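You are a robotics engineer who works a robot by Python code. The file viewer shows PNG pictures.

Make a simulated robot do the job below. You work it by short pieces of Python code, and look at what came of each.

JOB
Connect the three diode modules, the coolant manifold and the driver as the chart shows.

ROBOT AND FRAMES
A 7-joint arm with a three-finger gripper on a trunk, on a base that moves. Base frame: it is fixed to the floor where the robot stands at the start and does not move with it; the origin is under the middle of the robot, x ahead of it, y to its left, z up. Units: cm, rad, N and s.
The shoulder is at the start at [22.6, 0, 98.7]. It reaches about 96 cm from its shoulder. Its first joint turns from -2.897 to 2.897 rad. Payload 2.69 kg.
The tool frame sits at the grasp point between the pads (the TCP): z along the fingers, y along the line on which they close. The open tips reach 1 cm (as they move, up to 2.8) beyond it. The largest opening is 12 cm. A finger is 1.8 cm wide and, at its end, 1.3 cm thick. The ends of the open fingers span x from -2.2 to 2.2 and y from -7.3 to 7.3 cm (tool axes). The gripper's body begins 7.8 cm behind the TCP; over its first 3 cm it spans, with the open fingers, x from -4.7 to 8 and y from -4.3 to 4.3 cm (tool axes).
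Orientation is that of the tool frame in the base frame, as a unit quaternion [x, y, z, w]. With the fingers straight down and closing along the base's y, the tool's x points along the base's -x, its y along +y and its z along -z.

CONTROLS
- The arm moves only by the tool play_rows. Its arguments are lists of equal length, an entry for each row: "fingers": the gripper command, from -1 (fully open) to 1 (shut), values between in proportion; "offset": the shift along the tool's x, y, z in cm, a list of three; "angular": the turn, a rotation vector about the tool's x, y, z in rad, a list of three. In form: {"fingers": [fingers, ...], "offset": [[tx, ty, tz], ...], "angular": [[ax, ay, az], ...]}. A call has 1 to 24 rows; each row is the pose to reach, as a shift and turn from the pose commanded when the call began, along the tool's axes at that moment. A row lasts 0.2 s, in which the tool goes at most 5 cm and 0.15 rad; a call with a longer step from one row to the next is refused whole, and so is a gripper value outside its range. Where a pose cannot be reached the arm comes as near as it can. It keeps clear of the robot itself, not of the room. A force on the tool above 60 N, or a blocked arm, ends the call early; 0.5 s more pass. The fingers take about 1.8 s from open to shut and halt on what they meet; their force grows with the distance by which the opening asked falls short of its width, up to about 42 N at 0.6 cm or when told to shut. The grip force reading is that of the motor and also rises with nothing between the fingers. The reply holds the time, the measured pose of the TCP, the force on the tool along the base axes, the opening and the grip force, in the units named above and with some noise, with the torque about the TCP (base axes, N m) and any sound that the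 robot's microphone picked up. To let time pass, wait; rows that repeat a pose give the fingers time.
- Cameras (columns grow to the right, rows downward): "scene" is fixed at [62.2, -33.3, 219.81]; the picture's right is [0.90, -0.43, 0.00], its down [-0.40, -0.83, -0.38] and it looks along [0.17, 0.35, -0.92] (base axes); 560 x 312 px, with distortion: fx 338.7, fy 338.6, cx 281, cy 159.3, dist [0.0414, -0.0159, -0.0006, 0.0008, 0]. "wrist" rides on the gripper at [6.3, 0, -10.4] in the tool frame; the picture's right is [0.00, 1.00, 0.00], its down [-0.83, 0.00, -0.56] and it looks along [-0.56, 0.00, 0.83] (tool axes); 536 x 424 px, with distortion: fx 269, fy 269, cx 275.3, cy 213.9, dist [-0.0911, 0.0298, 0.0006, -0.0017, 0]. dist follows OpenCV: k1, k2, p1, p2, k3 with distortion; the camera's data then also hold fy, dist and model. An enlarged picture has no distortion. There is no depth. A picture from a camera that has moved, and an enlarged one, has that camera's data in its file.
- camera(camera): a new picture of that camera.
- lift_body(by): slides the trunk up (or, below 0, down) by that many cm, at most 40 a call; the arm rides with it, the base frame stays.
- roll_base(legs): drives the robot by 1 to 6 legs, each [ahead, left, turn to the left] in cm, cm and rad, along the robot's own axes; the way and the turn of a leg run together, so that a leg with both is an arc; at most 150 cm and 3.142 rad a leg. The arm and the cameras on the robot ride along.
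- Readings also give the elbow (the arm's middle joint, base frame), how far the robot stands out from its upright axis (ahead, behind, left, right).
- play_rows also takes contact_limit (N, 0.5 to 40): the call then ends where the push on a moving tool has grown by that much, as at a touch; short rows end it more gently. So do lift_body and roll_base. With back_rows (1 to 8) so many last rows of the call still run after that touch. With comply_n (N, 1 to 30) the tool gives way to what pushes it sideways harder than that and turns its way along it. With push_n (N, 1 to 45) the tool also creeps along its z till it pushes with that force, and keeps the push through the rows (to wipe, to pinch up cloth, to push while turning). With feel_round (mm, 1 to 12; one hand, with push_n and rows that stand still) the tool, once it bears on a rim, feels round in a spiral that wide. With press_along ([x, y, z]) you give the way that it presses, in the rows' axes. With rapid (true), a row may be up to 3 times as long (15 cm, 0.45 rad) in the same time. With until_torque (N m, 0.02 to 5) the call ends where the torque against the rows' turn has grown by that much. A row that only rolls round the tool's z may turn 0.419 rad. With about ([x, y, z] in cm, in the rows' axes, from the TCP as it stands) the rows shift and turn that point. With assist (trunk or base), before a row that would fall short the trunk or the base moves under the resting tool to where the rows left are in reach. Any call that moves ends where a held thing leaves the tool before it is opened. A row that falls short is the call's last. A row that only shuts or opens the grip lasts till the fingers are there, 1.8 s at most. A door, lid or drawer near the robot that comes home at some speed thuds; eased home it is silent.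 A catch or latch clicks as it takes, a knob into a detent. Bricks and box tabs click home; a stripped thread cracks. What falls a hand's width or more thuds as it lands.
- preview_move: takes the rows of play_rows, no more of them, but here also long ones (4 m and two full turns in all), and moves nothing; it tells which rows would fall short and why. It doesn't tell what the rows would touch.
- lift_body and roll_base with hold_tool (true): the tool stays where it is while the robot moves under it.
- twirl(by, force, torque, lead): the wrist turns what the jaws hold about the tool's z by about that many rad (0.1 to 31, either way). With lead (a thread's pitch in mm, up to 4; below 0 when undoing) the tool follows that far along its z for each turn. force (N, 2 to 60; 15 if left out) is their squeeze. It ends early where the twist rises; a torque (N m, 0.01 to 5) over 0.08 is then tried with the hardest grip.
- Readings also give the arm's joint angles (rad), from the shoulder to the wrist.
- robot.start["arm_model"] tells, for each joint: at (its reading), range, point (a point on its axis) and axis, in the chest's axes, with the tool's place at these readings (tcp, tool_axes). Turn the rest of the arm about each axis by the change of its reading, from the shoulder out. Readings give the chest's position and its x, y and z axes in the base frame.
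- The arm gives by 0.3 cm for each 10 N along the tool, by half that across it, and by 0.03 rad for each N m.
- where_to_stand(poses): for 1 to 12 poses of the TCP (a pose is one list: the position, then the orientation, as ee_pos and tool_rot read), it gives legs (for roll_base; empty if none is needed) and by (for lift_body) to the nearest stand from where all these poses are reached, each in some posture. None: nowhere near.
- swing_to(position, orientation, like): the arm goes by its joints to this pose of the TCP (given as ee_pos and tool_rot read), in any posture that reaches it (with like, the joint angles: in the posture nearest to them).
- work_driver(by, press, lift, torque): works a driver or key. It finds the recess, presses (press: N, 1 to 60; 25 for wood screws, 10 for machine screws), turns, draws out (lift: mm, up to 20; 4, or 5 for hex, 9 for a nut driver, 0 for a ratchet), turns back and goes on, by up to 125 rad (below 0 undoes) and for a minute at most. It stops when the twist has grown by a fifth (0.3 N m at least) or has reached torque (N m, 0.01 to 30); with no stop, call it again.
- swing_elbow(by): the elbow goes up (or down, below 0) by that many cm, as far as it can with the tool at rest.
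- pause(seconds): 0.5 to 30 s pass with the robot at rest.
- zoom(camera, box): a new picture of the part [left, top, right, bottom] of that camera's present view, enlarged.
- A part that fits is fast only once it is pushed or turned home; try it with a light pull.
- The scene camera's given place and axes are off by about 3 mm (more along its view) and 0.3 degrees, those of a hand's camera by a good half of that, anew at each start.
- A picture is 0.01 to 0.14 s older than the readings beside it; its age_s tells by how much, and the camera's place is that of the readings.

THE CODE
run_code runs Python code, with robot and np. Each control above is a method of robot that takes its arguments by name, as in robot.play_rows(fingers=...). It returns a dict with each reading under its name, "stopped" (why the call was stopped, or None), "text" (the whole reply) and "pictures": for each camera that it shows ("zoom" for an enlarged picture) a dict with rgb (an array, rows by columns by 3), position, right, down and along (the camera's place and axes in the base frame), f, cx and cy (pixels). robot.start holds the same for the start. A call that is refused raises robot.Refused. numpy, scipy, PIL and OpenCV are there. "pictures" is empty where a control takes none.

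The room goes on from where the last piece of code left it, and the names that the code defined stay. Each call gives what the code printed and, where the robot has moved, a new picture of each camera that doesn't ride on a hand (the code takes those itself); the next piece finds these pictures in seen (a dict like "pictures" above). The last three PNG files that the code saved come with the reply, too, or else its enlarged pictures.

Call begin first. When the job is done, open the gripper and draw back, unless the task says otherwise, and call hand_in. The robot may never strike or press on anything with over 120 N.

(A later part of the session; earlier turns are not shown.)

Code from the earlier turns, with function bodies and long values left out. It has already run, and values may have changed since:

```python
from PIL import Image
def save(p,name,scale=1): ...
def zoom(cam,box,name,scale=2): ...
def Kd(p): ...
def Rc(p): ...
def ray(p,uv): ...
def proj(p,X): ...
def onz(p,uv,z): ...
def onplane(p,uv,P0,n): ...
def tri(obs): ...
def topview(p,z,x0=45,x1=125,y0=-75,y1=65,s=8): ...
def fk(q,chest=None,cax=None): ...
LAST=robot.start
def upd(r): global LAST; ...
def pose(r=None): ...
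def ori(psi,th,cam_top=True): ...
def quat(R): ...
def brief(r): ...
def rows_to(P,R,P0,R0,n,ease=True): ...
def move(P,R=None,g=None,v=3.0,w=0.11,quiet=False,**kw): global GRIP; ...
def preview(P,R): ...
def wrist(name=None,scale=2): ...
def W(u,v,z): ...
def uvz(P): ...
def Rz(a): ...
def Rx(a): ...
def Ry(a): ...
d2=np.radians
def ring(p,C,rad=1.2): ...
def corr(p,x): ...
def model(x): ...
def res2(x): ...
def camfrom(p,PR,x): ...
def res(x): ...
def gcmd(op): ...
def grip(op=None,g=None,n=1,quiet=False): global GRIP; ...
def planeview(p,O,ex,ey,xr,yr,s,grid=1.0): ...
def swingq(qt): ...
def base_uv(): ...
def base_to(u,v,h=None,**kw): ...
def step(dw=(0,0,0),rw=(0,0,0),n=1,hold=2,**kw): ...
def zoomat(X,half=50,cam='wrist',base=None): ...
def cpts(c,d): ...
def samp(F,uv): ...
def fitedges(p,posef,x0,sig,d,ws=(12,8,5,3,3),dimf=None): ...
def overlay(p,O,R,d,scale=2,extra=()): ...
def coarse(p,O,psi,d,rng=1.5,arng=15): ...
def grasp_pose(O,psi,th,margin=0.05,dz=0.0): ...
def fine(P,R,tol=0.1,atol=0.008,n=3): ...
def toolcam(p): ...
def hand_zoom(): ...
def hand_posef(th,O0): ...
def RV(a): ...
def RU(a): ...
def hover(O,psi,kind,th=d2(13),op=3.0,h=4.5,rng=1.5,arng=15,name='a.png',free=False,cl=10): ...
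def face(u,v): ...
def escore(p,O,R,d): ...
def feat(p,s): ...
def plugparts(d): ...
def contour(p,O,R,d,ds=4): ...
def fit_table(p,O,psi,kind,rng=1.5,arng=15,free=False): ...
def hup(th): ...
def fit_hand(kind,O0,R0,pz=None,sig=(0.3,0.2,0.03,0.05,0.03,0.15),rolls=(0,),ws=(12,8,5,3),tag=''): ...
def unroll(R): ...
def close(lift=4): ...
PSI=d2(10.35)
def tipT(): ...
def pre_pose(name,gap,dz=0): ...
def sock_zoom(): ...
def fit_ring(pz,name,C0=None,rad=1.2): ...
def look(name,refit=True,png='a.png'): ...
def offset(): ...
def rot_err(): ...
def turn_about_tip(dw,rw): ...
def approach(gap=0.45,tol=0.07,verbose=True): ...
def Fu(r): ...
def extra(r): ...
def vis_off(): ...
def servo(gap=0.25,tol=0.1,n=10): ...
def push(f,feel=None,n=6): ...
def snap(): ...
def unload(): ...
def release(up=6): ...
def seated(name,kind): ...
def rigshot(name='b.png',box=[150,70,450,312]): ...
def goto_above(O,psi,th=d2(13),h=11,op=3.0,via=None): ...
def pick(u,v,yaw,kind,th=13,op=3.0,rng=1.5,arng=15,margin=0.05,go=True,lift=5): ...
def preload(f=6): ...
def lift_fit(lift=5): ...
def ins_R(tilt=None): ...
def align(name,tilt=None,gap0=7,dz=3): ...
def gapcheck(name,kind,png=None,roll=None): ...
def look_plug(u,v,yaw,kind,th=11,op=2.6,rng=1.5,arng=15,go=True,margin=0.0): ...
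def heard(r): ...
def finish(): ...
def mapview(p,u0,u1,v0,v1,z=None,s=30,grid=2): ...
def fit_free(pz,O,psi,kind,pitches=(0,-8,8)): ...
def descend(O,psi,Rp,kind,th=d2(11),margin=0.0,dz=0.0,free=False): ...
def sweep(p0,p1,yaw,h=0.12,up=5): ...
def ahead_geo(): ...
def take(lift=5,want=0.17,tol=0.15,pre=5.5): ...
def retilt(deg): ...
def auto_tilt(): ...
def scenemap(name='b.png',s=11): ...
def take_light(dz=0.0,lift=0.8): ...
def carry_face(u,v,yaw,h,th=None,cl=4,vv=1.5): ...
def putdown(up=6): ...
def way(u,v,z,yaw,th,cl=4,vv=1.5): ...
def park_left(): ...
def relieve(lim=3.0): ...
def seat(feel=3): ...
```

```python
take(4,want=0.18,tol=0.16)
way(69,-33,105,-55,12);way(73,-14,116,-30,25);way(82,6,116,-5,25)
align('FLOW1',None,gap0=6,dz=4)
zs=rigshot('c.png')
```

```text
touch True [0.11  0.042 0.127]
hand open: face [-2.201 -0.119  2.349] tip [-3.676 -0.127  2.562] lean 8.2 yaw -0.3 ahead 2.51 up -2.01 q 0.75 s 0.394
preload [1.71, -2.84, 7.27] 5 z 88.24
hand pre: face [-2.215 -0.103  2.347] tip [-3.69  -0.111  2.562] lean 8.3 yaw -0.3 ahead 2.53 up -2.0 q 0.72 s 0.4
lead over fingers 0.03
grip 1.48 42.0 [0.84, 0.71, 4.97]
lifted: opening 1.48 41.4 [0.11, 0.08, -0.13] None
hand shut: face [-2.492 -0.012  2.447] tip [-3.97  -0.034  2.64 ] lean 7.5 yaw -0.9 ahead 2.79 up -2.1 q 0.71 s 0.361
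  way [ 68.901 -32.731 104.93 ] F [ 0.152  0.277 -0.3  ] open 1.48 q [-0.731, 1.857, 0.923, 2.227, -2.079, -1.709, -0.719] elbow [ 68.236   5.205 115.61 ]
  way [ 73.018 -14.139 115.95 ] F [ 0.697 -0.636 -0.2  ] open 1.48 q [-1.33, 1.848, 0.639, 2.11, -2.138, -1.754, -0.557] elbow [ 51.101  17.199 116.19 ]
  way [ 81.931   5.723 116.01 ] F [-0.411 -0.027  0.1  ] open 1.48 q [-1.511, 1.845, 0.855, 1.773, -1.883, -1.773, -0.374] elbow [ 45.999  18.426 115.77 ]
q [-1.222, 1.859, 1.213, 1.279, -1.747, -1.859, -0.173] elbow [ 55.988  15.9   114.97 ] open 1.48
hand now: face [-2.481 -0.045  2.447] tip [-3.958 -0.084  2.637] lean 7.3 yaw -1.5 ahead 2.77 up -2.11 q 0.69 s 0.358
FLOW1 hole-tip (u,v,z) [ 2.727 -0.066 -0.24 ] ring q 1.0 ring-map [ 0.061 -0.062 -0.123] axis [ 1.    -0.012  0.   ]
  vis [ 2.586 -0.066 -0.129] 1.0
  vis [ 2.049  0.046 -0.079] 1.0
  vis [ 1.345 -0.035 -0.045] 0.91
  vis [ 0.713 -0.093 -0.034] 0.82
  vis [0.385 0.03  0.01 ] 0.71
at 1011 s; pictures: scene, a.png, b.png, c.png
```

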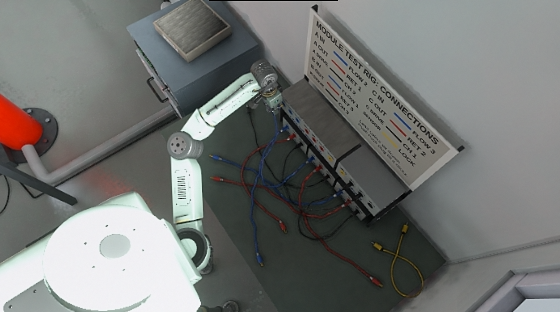

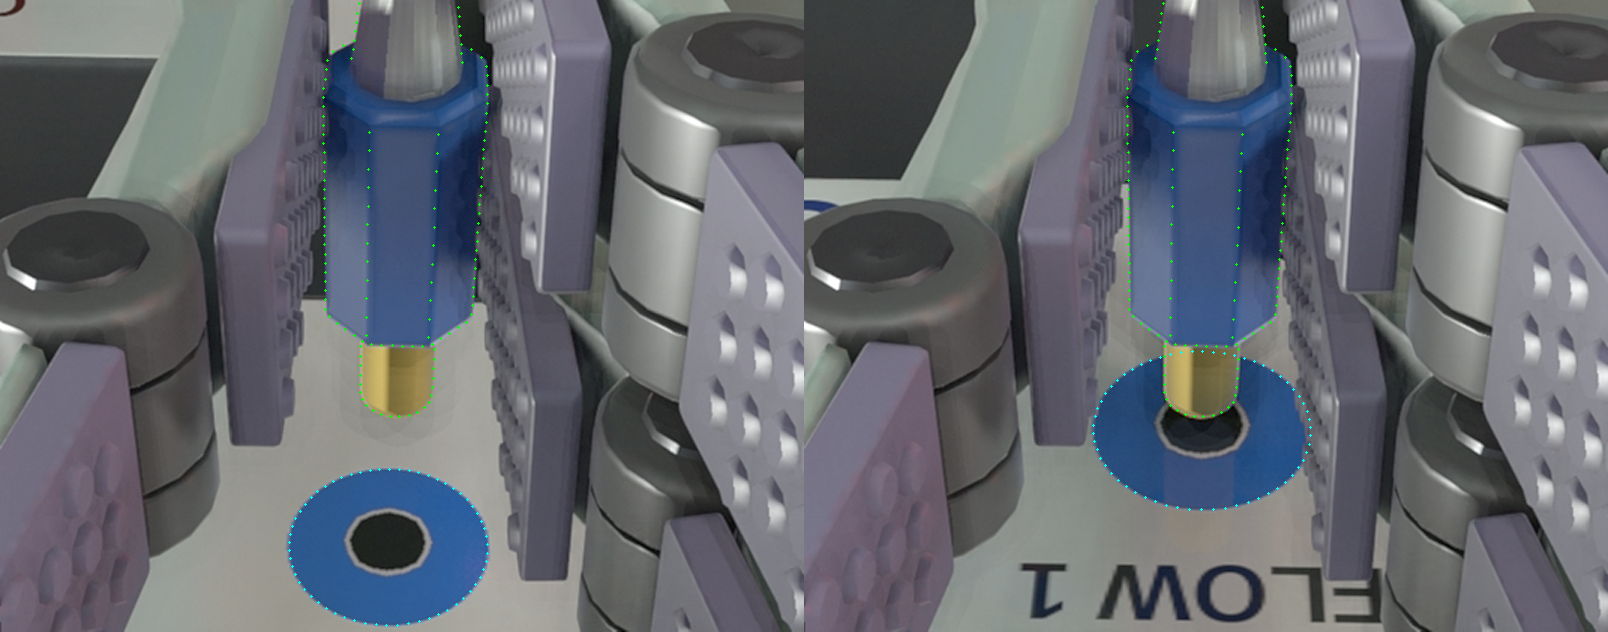

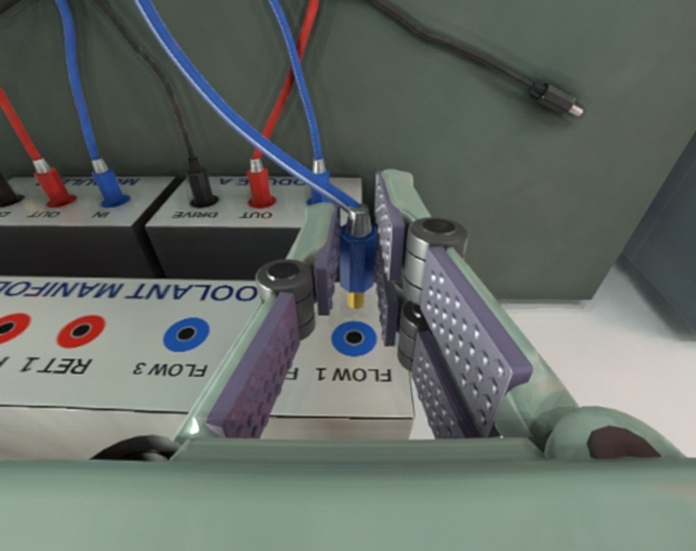

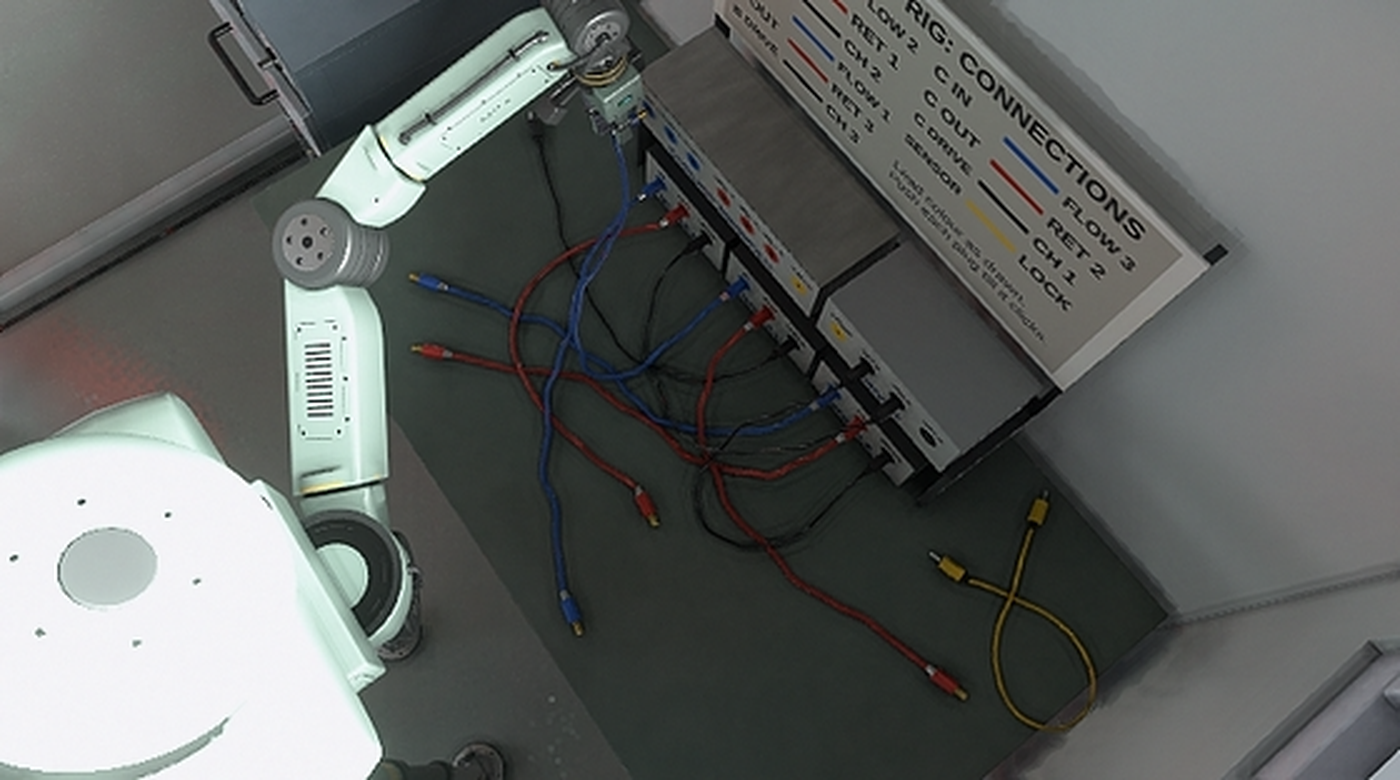

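```python
if finish():
    move(W(80,5,116),ori(PSI,d2(25),False),quiet=True)
    move(W(68,-22,112),ori(PSI-d2(60),d2(15),False),quiet=True)
    base_to(10,-10)
    look_plug(56.9,-28.4,-100,'blue',th=8,margin=0.1)
    brief(LAST)
```

```text
push 11 [-0.879  0.085 -0.101] [-3.987  0.21   1.01 ] open 1.48 stopped in row 6: it sank and bears again, or is held from two sides; the commanded pose is now the measured one the tool went since the first touch: [0.53, 0.13, 0.09] | stopped in row 6: it sank and bears again, or is held from two sides; the commanded pose is now the measured one
push 16 [-0.89   0.049 -0.102] [-11.693  -1.016   0.6  ] open 1.48 None 
push 20 [-1.146  0.031 -0.112] [-17.214  -1.471   0.24 ] open 1.48 None 
push 23 [-1.359  0.068 -0.025] [-18.106  -2.122  -0.8  ] open 1.52 None heard: snap
SNAP torque [-0.027  0.411 -0.04 ]
unloaded [-7.021  0.184  0.02 ]
open 2.76 

FLOW1 gap 0.07 ring q 0.76 plug q 0.75
t=1035.4 p=[61.99, -5.98, 112.02] F=[0.8, 0.3, -0.4] open=2.76 g=0.0 q=[-1.161, 1.904, 0.714, 2.183, -2.316, -1.728, -0.3] el=[43.92, 27.56, 118.05]
  base (array([10.177, -9.34 ]), 0.169) tool [ 59.907 -17.02  112.02 ]
above: q [-0.796, 1.796, 1.033, 2.356, -2.124, -1.63, 0.051] elbow [ 58.787  12.136 113.81 ]
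t=1040.8 p=[60.7, -14.76, 92.65] F=[0.5, -0.4, 0.6] open=2.57 g=0.1 q=[-0.824, 1.726, 1.19, 2.463, -1.972, -1.545, 0.045] el=[55.92, 23.81, 110.49]
  joints allow a turn about the tool's z of: [2.967, -3.142]
  err 0.53 cm 0.008 rad
blue face [ 57.332 -27.702  86.2  ] yaw(rel) -103.2 pitch -0.0 roll -3.2 q 0.83 s 0.396
t=1041.3 p=[60.71, -14.77, 92.68] F=[-0.3, 0.8, 0.4] open=2.57 g=0.0 q=[-0.826, 1.726, 1.19, 2.463, -1.972, -1.545, 0.045] el=[55.92, 23.81, 110.49]
  mean force: [-0.02, 0.11, -0.45]
at 1041 s; pictures: scene, c.png, a.png, b.png
```

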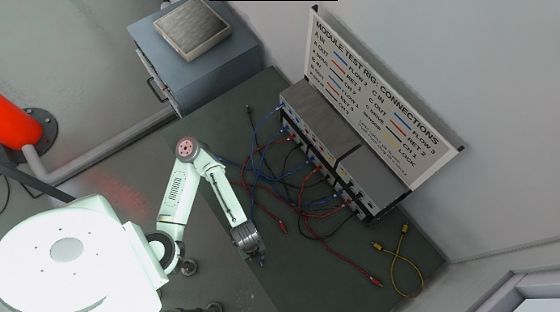

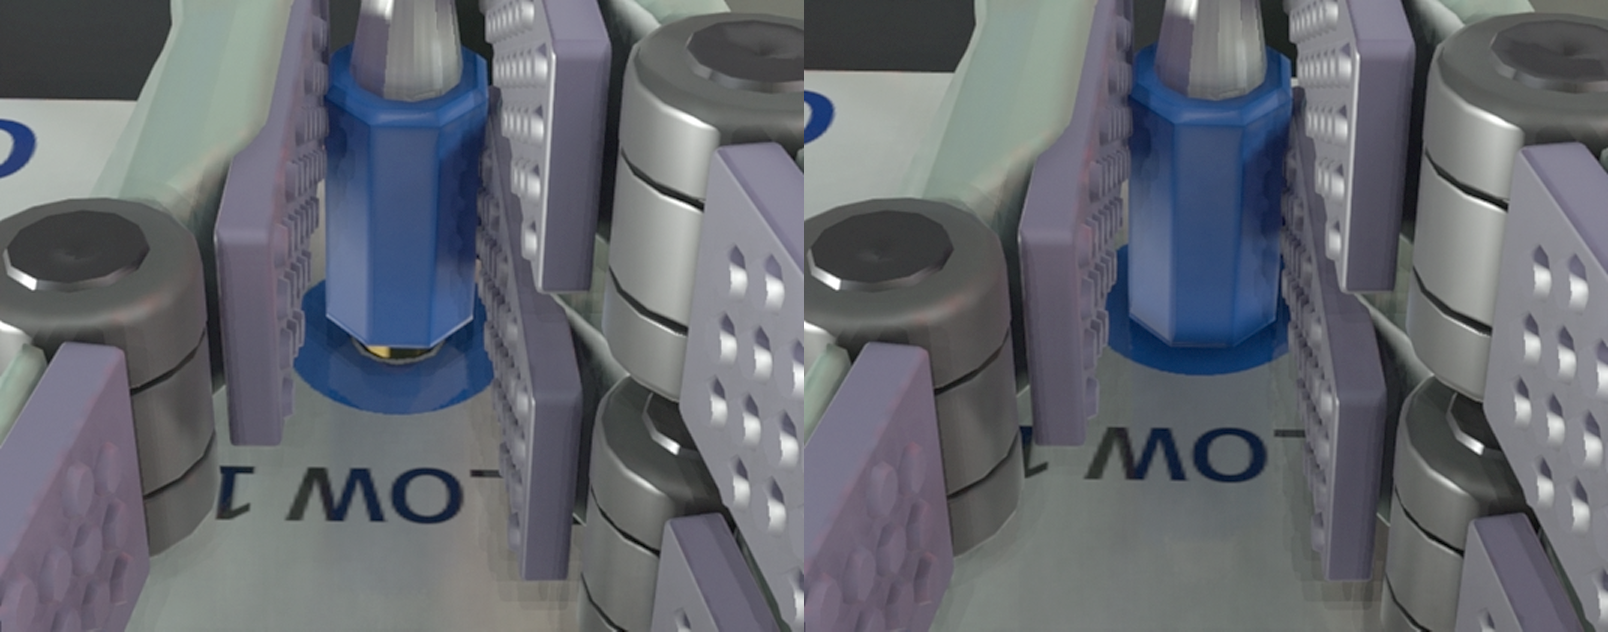

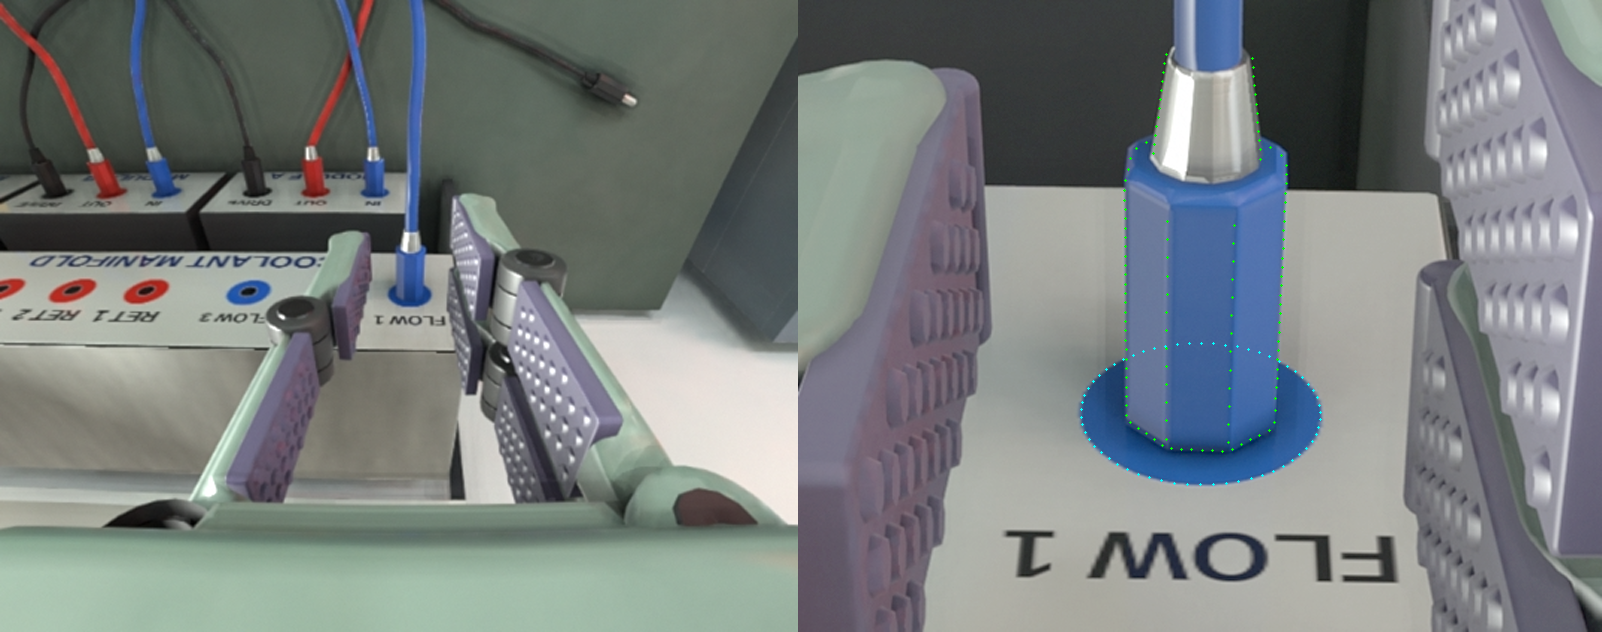

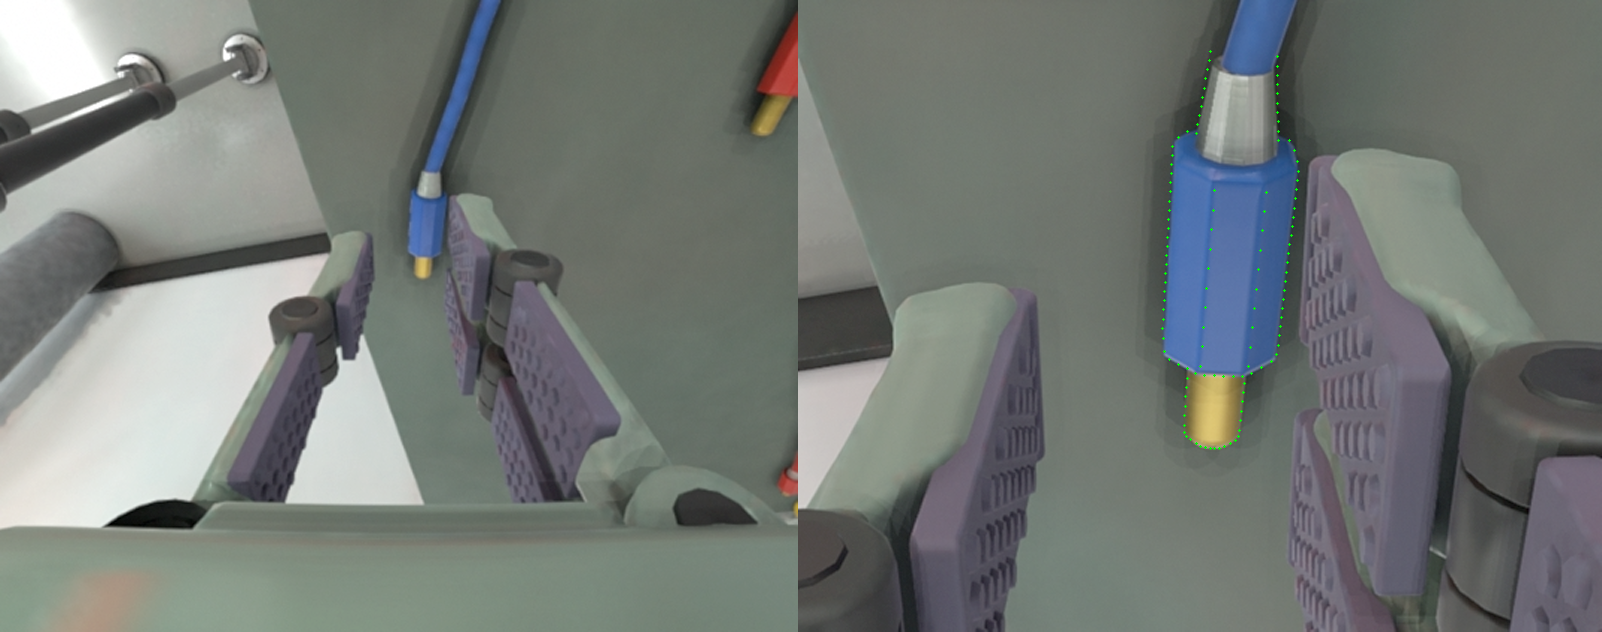

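```python
take(2,want=0.18,tol=0.16)
way(62,-17,98,-85,10);way(66,-3,112,-40,20)
base_to(18,-10,contact_limit=6)
way(81,7,116,-5,25)
align('FLOW2',None,gap0=5,dz=4)
zs=rigshot('c.png')
```

```text
touch True [ 0.151 -0.036 -0.043]
hand open: face [-2.342 -0.069  2.316] tip [-3.818 -0.073  2.517] lean 7.7 yaw -0.2 ahead 2.63 up -1.98 q 0.77 s 0.38
preload [0.63, -1.17, 7.88] 6 z 87.98
hand pre: face [-2.296 -0.024  2.284] tip [-3.773 -0.029  2.486] lean 7.8 yaw -0.2 ahead 2.58 up -1.95 q 0.8 s 0.383
lead over fingers 0.14
grip 1.49 42.2 [2.88, 0.64, 5.24]
lifted: opening 1.49 41.8 [0.28, -0.12, 0.15] None
hand shut: face [-2.518 -0.027  2.387] tip [-3.997 -0.058  2.561] lean 6.7 yaw -1.2 ahead 2.78 up -2.08 q 0.76 s 0.369
  way [ 61.888 -17.026  97.9  ] F [-0.294  1.172 -0.5  ] open 1.49 q [-1.11, 1.7, 1.047, 2.363, -2.066, -1.655, 0.117] elbow [ 51.48  20.22 110.18]
  way [ 65.985  -3.055 111.92 ] F [ 0.805 -0.045  0.6  ] open 1.51 q [-1.471, 1.798, 0.778, 2.079, -2.164, -1.745, -0.176] elbow [ 38.86   23.978 114.21 ]
t=1074.0 p=[73.09, 9.56, 111.96] F=[0.3, -1.0, -0.4] open=1.47 g=41.5 q=[-1.471, 1.798, 0.778, 2.079, -2.164, -1.745, -0.176] el=[41.06, 31.28, 114.42]
  base (array([ 17.679, -10.009]), 0.167) tool [ 73.618  -3.727 111.96 ]
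  way [ 80.831   7.154 115.95 ] F [ 0.287  0.456 -0.6  ] open 1.5 q [-1.55, 1.913, 0.881, 1.84, -1.953, -1.691, -0.431] elbow [ 44.123  22.184 117.92 ]
q [-1.185, 1.939, 1.276, 1.438, -1.868, -1.777, -0.387] elbow [ 55.974  18.444 117.63 ] open 1.5
hand now: face [-2.517 -0.062  2.392] tip [-3.996 -0.111  2.572] lean 6.9 yaw -1.9 ahead 2.79 up -2.07 q 0.69 s 0.368
FLOW2 hole-tip (u,v,z) [ 2.623 -0.123 -0.225] ring q 1.0 ring-map [ 0.06  -0.108 -0.095] axis [ 1.    -0.013  0.003]
  vis [ 2.488 -0.133 -0.113] 1.0
  vis [1.783 0.028 0.002] 1.0
  vis [1.232 0.084 0.014] 0.88
  vis [0.588 0.081 0.006] 0.75
  vis [ 0.38   0.02  -0.004] 0.72
at 1092 s; pictures: scene, a.png, b.png, c.png
```

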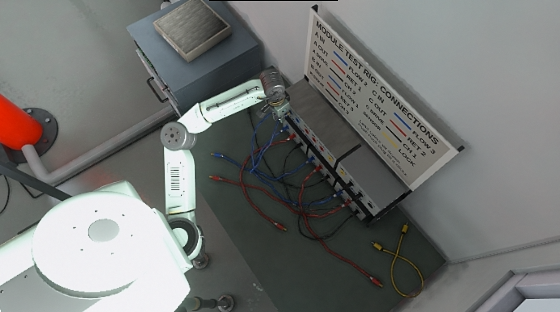

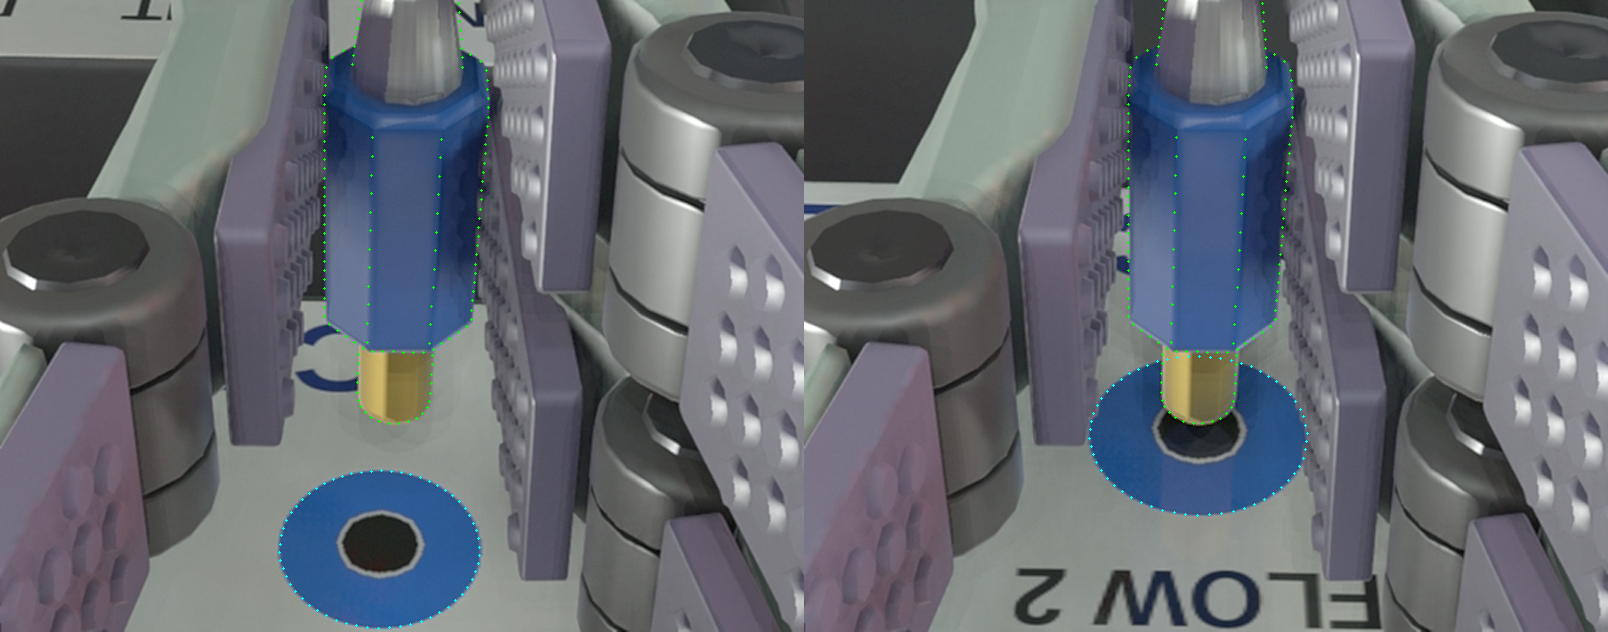

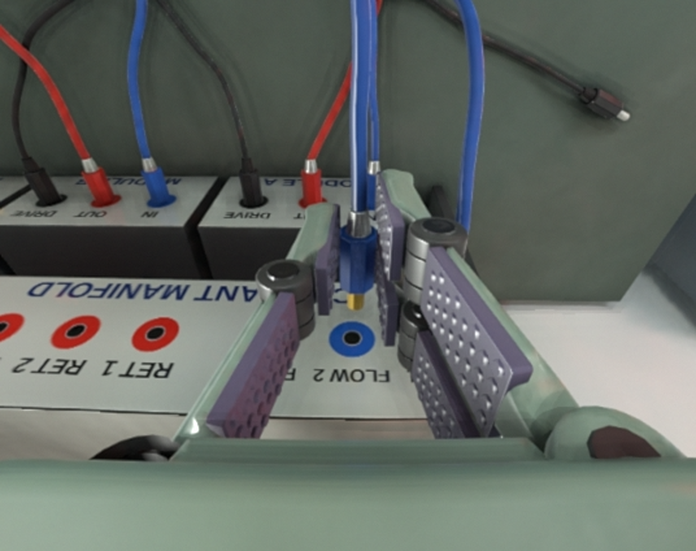

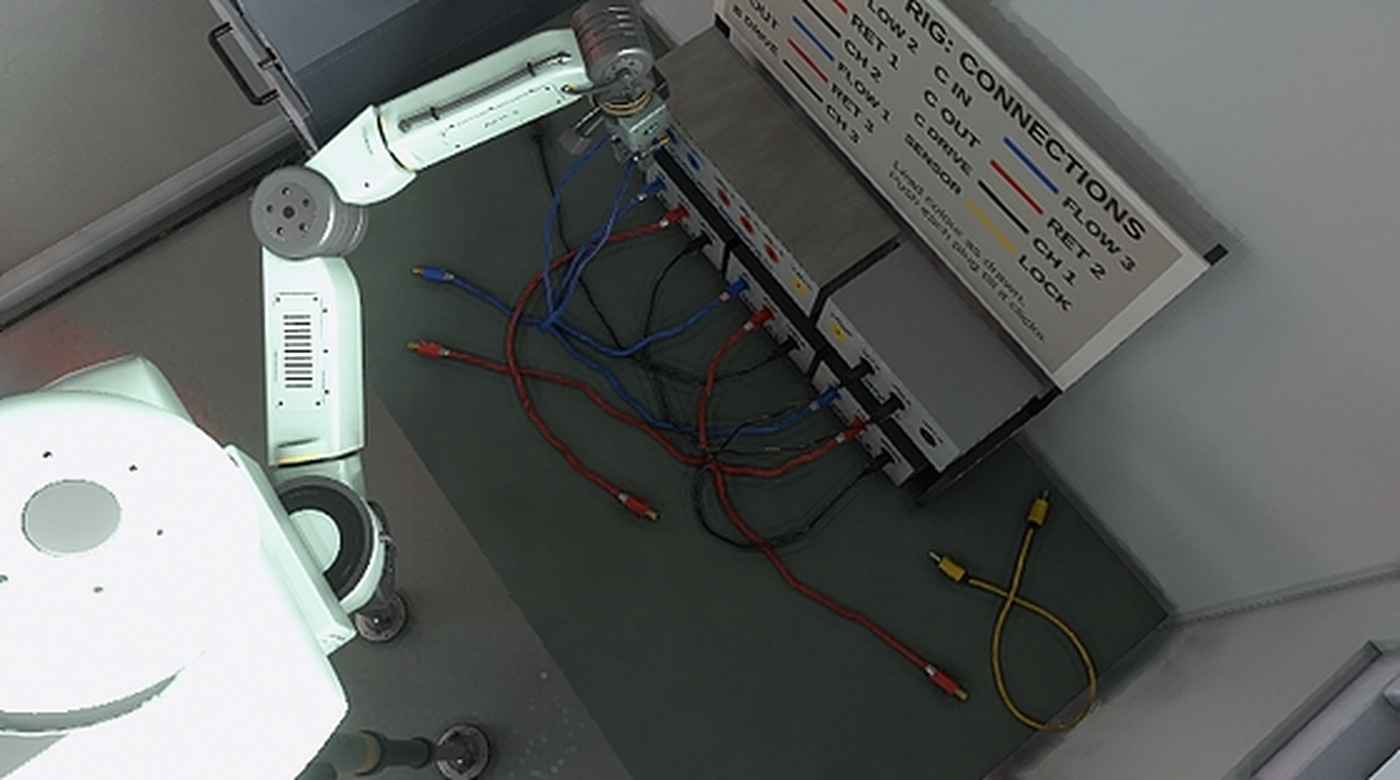

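```python
if finish():
    move(W(78,10,118),ori(PSI+d2(10),d2(25),False),quiet=True)
    move(W(62,30,114),ori(PSI+d2(40),d2(20),False),quiet=True)
    scenemap()
```

```text
push 11 [-1.023 -0.023 -0.041] [-4.853  0.368  1.05 ] open 1.5 stopped in row 6: it sank and bears again, or is held from two sides; the commanded pose is now the measured one the tool went since the first touch: [0.63, 0.1, 0.15] | stopped in row 6: it sank and bears again, or is held from two sides; the commanded pose is now the measured one
push 16 [-0.932 -0.165 -0.014] [-12.587  -1.015   0.59 ] open 1.5 None 
push 20 [-1.277 -0.015  0.015] [-17.128  -1.721   0.47 ] open 1.5 None 
push 23 [-1.471 -0.053 -0.082] [-18.234  -1.6    -1.71 ] open 1.5 None heard: snap
SNAP torque [-0.067  0.47  -0.05 ]
unloaded [-7.215 -0.319 -0.29 ]
open 2.79 

FLOW2 gap 0.05 ring q 0.75 plug q 0.63
at 1114 s; pictures: scene, c.png, a.png, b.png
```

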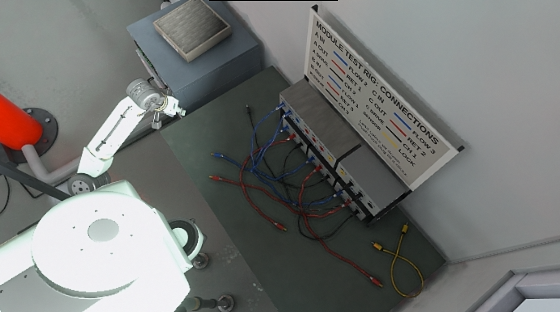

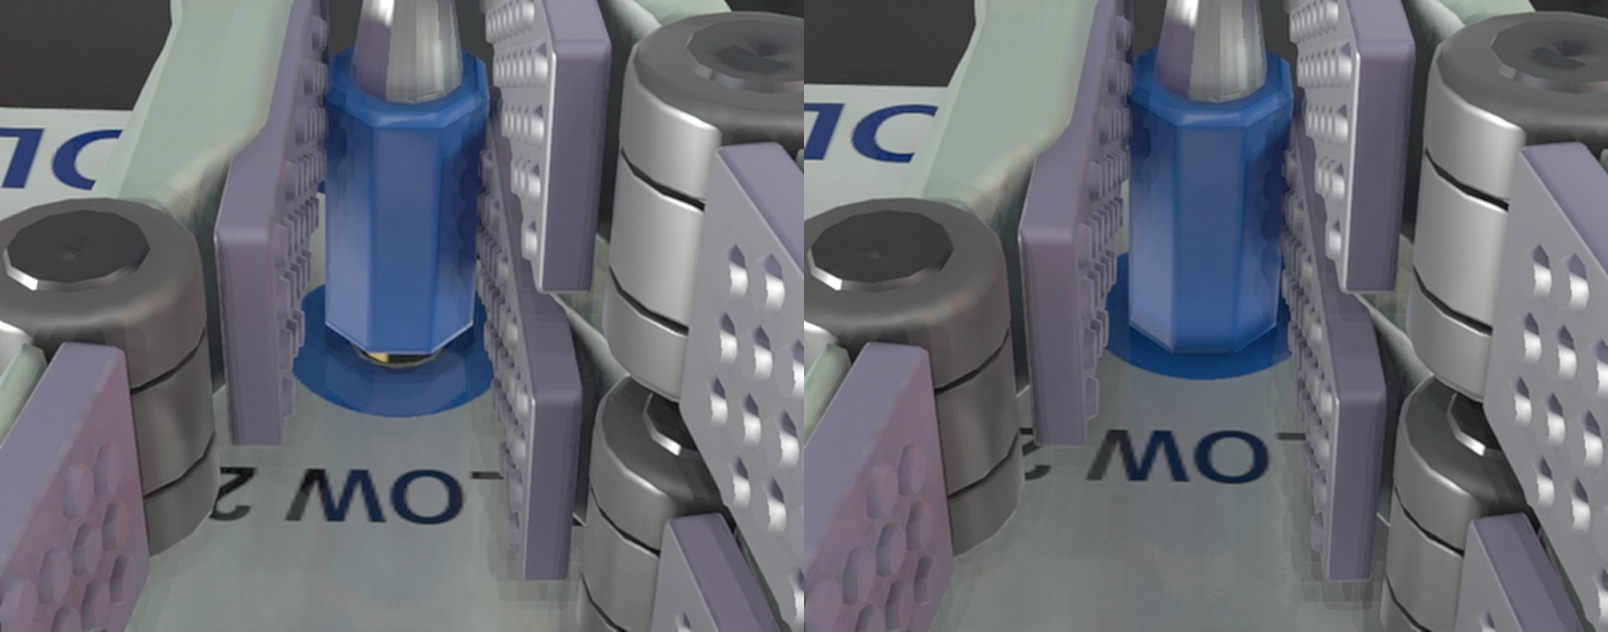

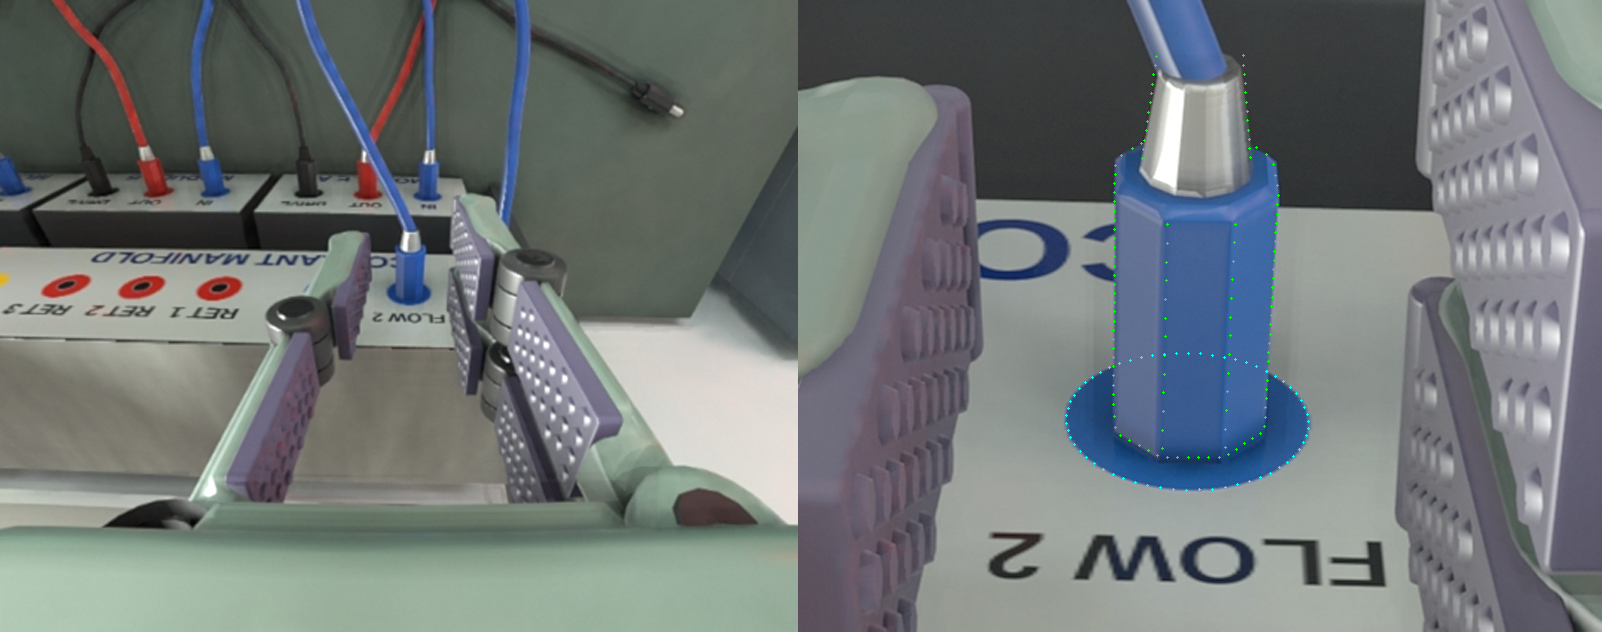

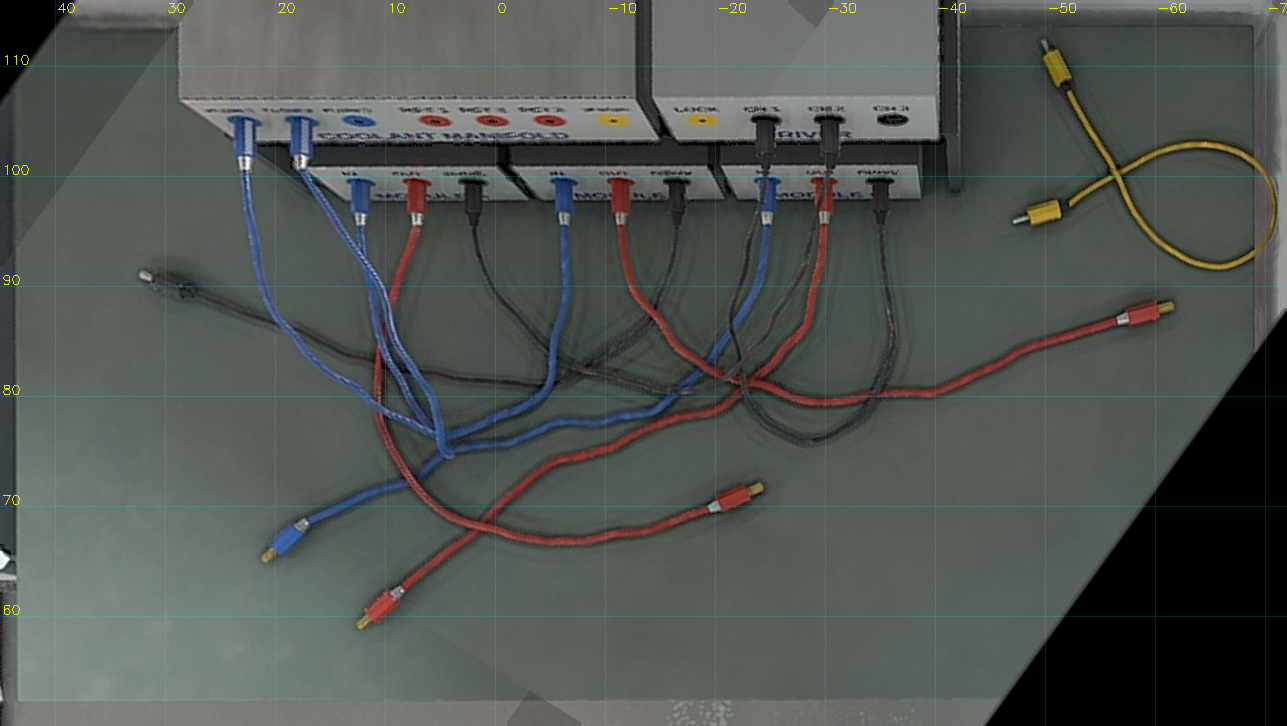

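```python
move(W(66,-8,114),ori(PSI-d2(20),d2(18),False),quiet=True)
base_to(16,-12)
look_plug(71.4,-22.8,-68,'red',th=8,margin=0.05)
brief(LAST)
```

```text
t=1118.5 p=[65.16, 1.83, 113.82] F=[0.2, -0.3, -0.3] open=2.79 g=0.0 q=[-1.567, 1.941, 0.593, 2.224, -2.332, -1.738, -0.677] el=[36.69, 26.94, 119.68]
  base (array([ 15.398, -12.429]), 0.166) tool [ 64.429  -9.906 113.82 ]
above: q [-1.075, 1.827, 1.089, 2.281, -2.063, -1.607, -0.14] elbow [ 57.754  16.055 114.53 ]
red face [ 71.484 -22.382  86.202] yaw(rel) -66.9 pitch 0.0 roll 7.8 q 0.67 s 0.404
t=1124.0 p=[72.9, -7.38, 92.65] F=[0.2, 0.0, 0.2] open=2.64 g=0.1 q=[-1.086, 1.754, 1.241, 2.372, -1.916, -1.525, -0.161] el=[54.03, 26.78, 111.6]
  mean force: [0.28, -0.01, -0.21]
at 1124 s; pictures: scene, b.png
```

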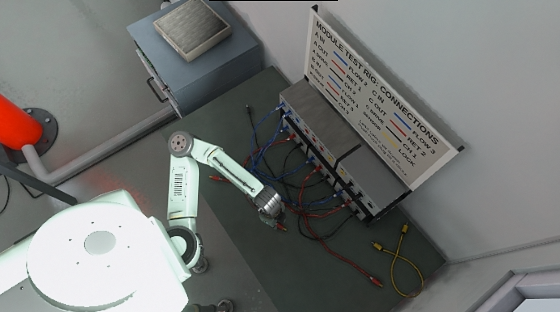

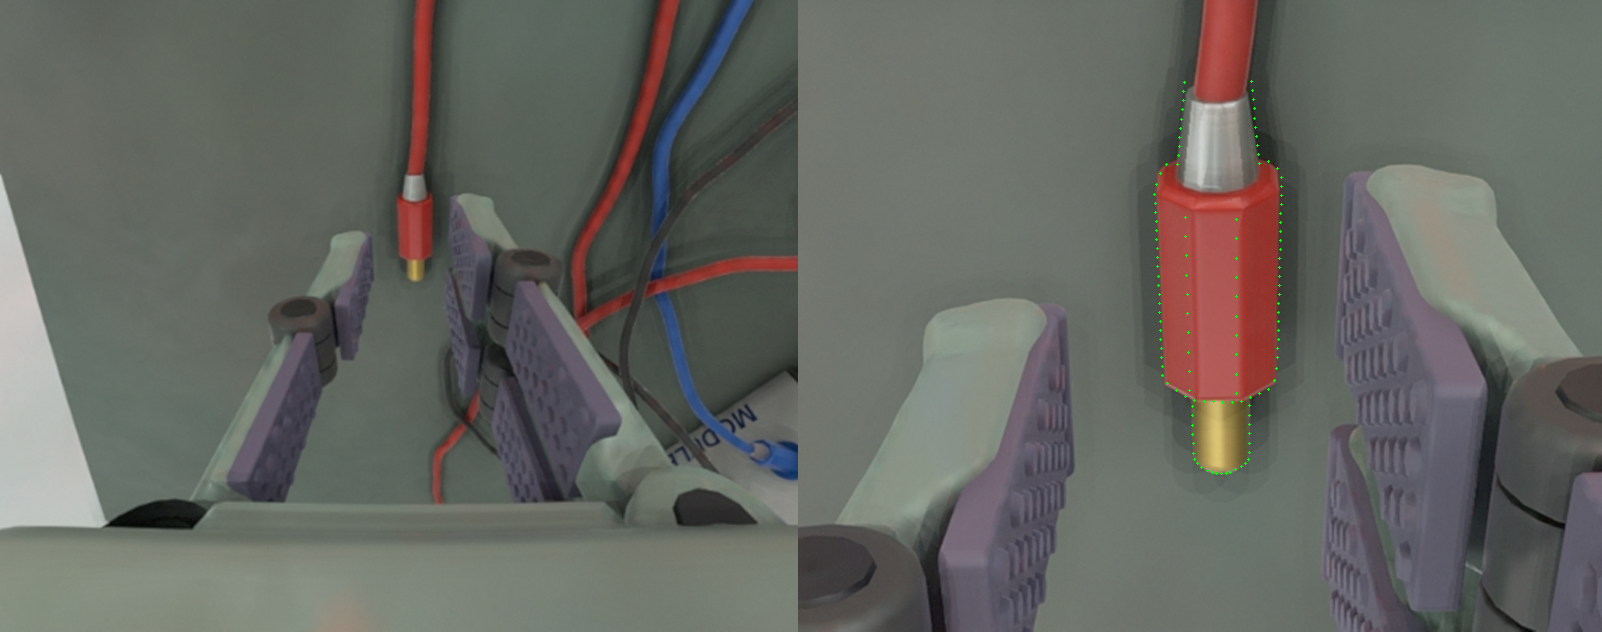

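```python
take(2,want=0.13,tol=0.16)
way(66,-27.5,91,-105,8,cl=3)
zs=rigshot('a.png')
way(66,-16,106,-70,12);way(79,-5,115,-15,24)
zs=rigshot('b.png')
```

```text
touch True [-0.23   0.009  0.047]
hand open: face [-2.31   0.195  2.348] tip [-3.786  0.195  2.556] lean 8.0 yaw -0.0 ahead 2.61 up -2.0 q 0.67 s 0.393
preload [-0.38, 0.06, 7.51] 4 z 88.11
hand pre: face [-2.421  0.061  2.208] tip [-3.897  0.061  2.417] lean 8.1 yaw 0.0 ahead 2.71 up -1.85 q 0.73 s 0.41
lead over fingers 0.36
preload [-0.51, -0.33, 5.62] 1 z 88.06
hand pre: face [-2.124  0.125  2.179] tip [-3.599  0.125  2.392] lean 8.2 yaw -0.0 ahead 2.41 up -1.85 q 0.75 s 0.406
lead over fingers 0.05
grip 1.46 42.0 [2.12, 1.34, 5.27]
lifted: opening 1.46 41.9 [-0.03, -0.28, -0.03] None
hand shut: face [-2.264 -0.022  2.256] tip [-3.739 -0.045  2.463] lean 8.0 yaw -0.9 ahead 2.56 up -1.92 q 0.69 s 0.372
  way [ 65.735 -27.355  91.25 ] F [-0.349 -0.241 -0.2  ] open 1.46 q [-0.852, 1.691, 1.26, 2.407, -1.918, -1.545, 0.225] elbow [ 64.87   11.492 109.05 ]
  way [ 66.191 -16.175 106.04 ] F [-0.161  0.233  0.3  ] open 1.46 q [-1.251, 1.801, 0.826, 2.288, -2.26, -1.716, -0.049] elbow [ 52.193  19.389 114.49 ]
  way [ 78.988  -5.104 115.05 ] F [0.  0.  0.3] open 1.46 q [-1.436, 1.97, 0.876, 1.95, -2.037, -1.623, -0.51] elbow [ 45.869  18.886 119.66 ]
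at 1161 s; pictures: scene, c.png, a.png, b.png
```

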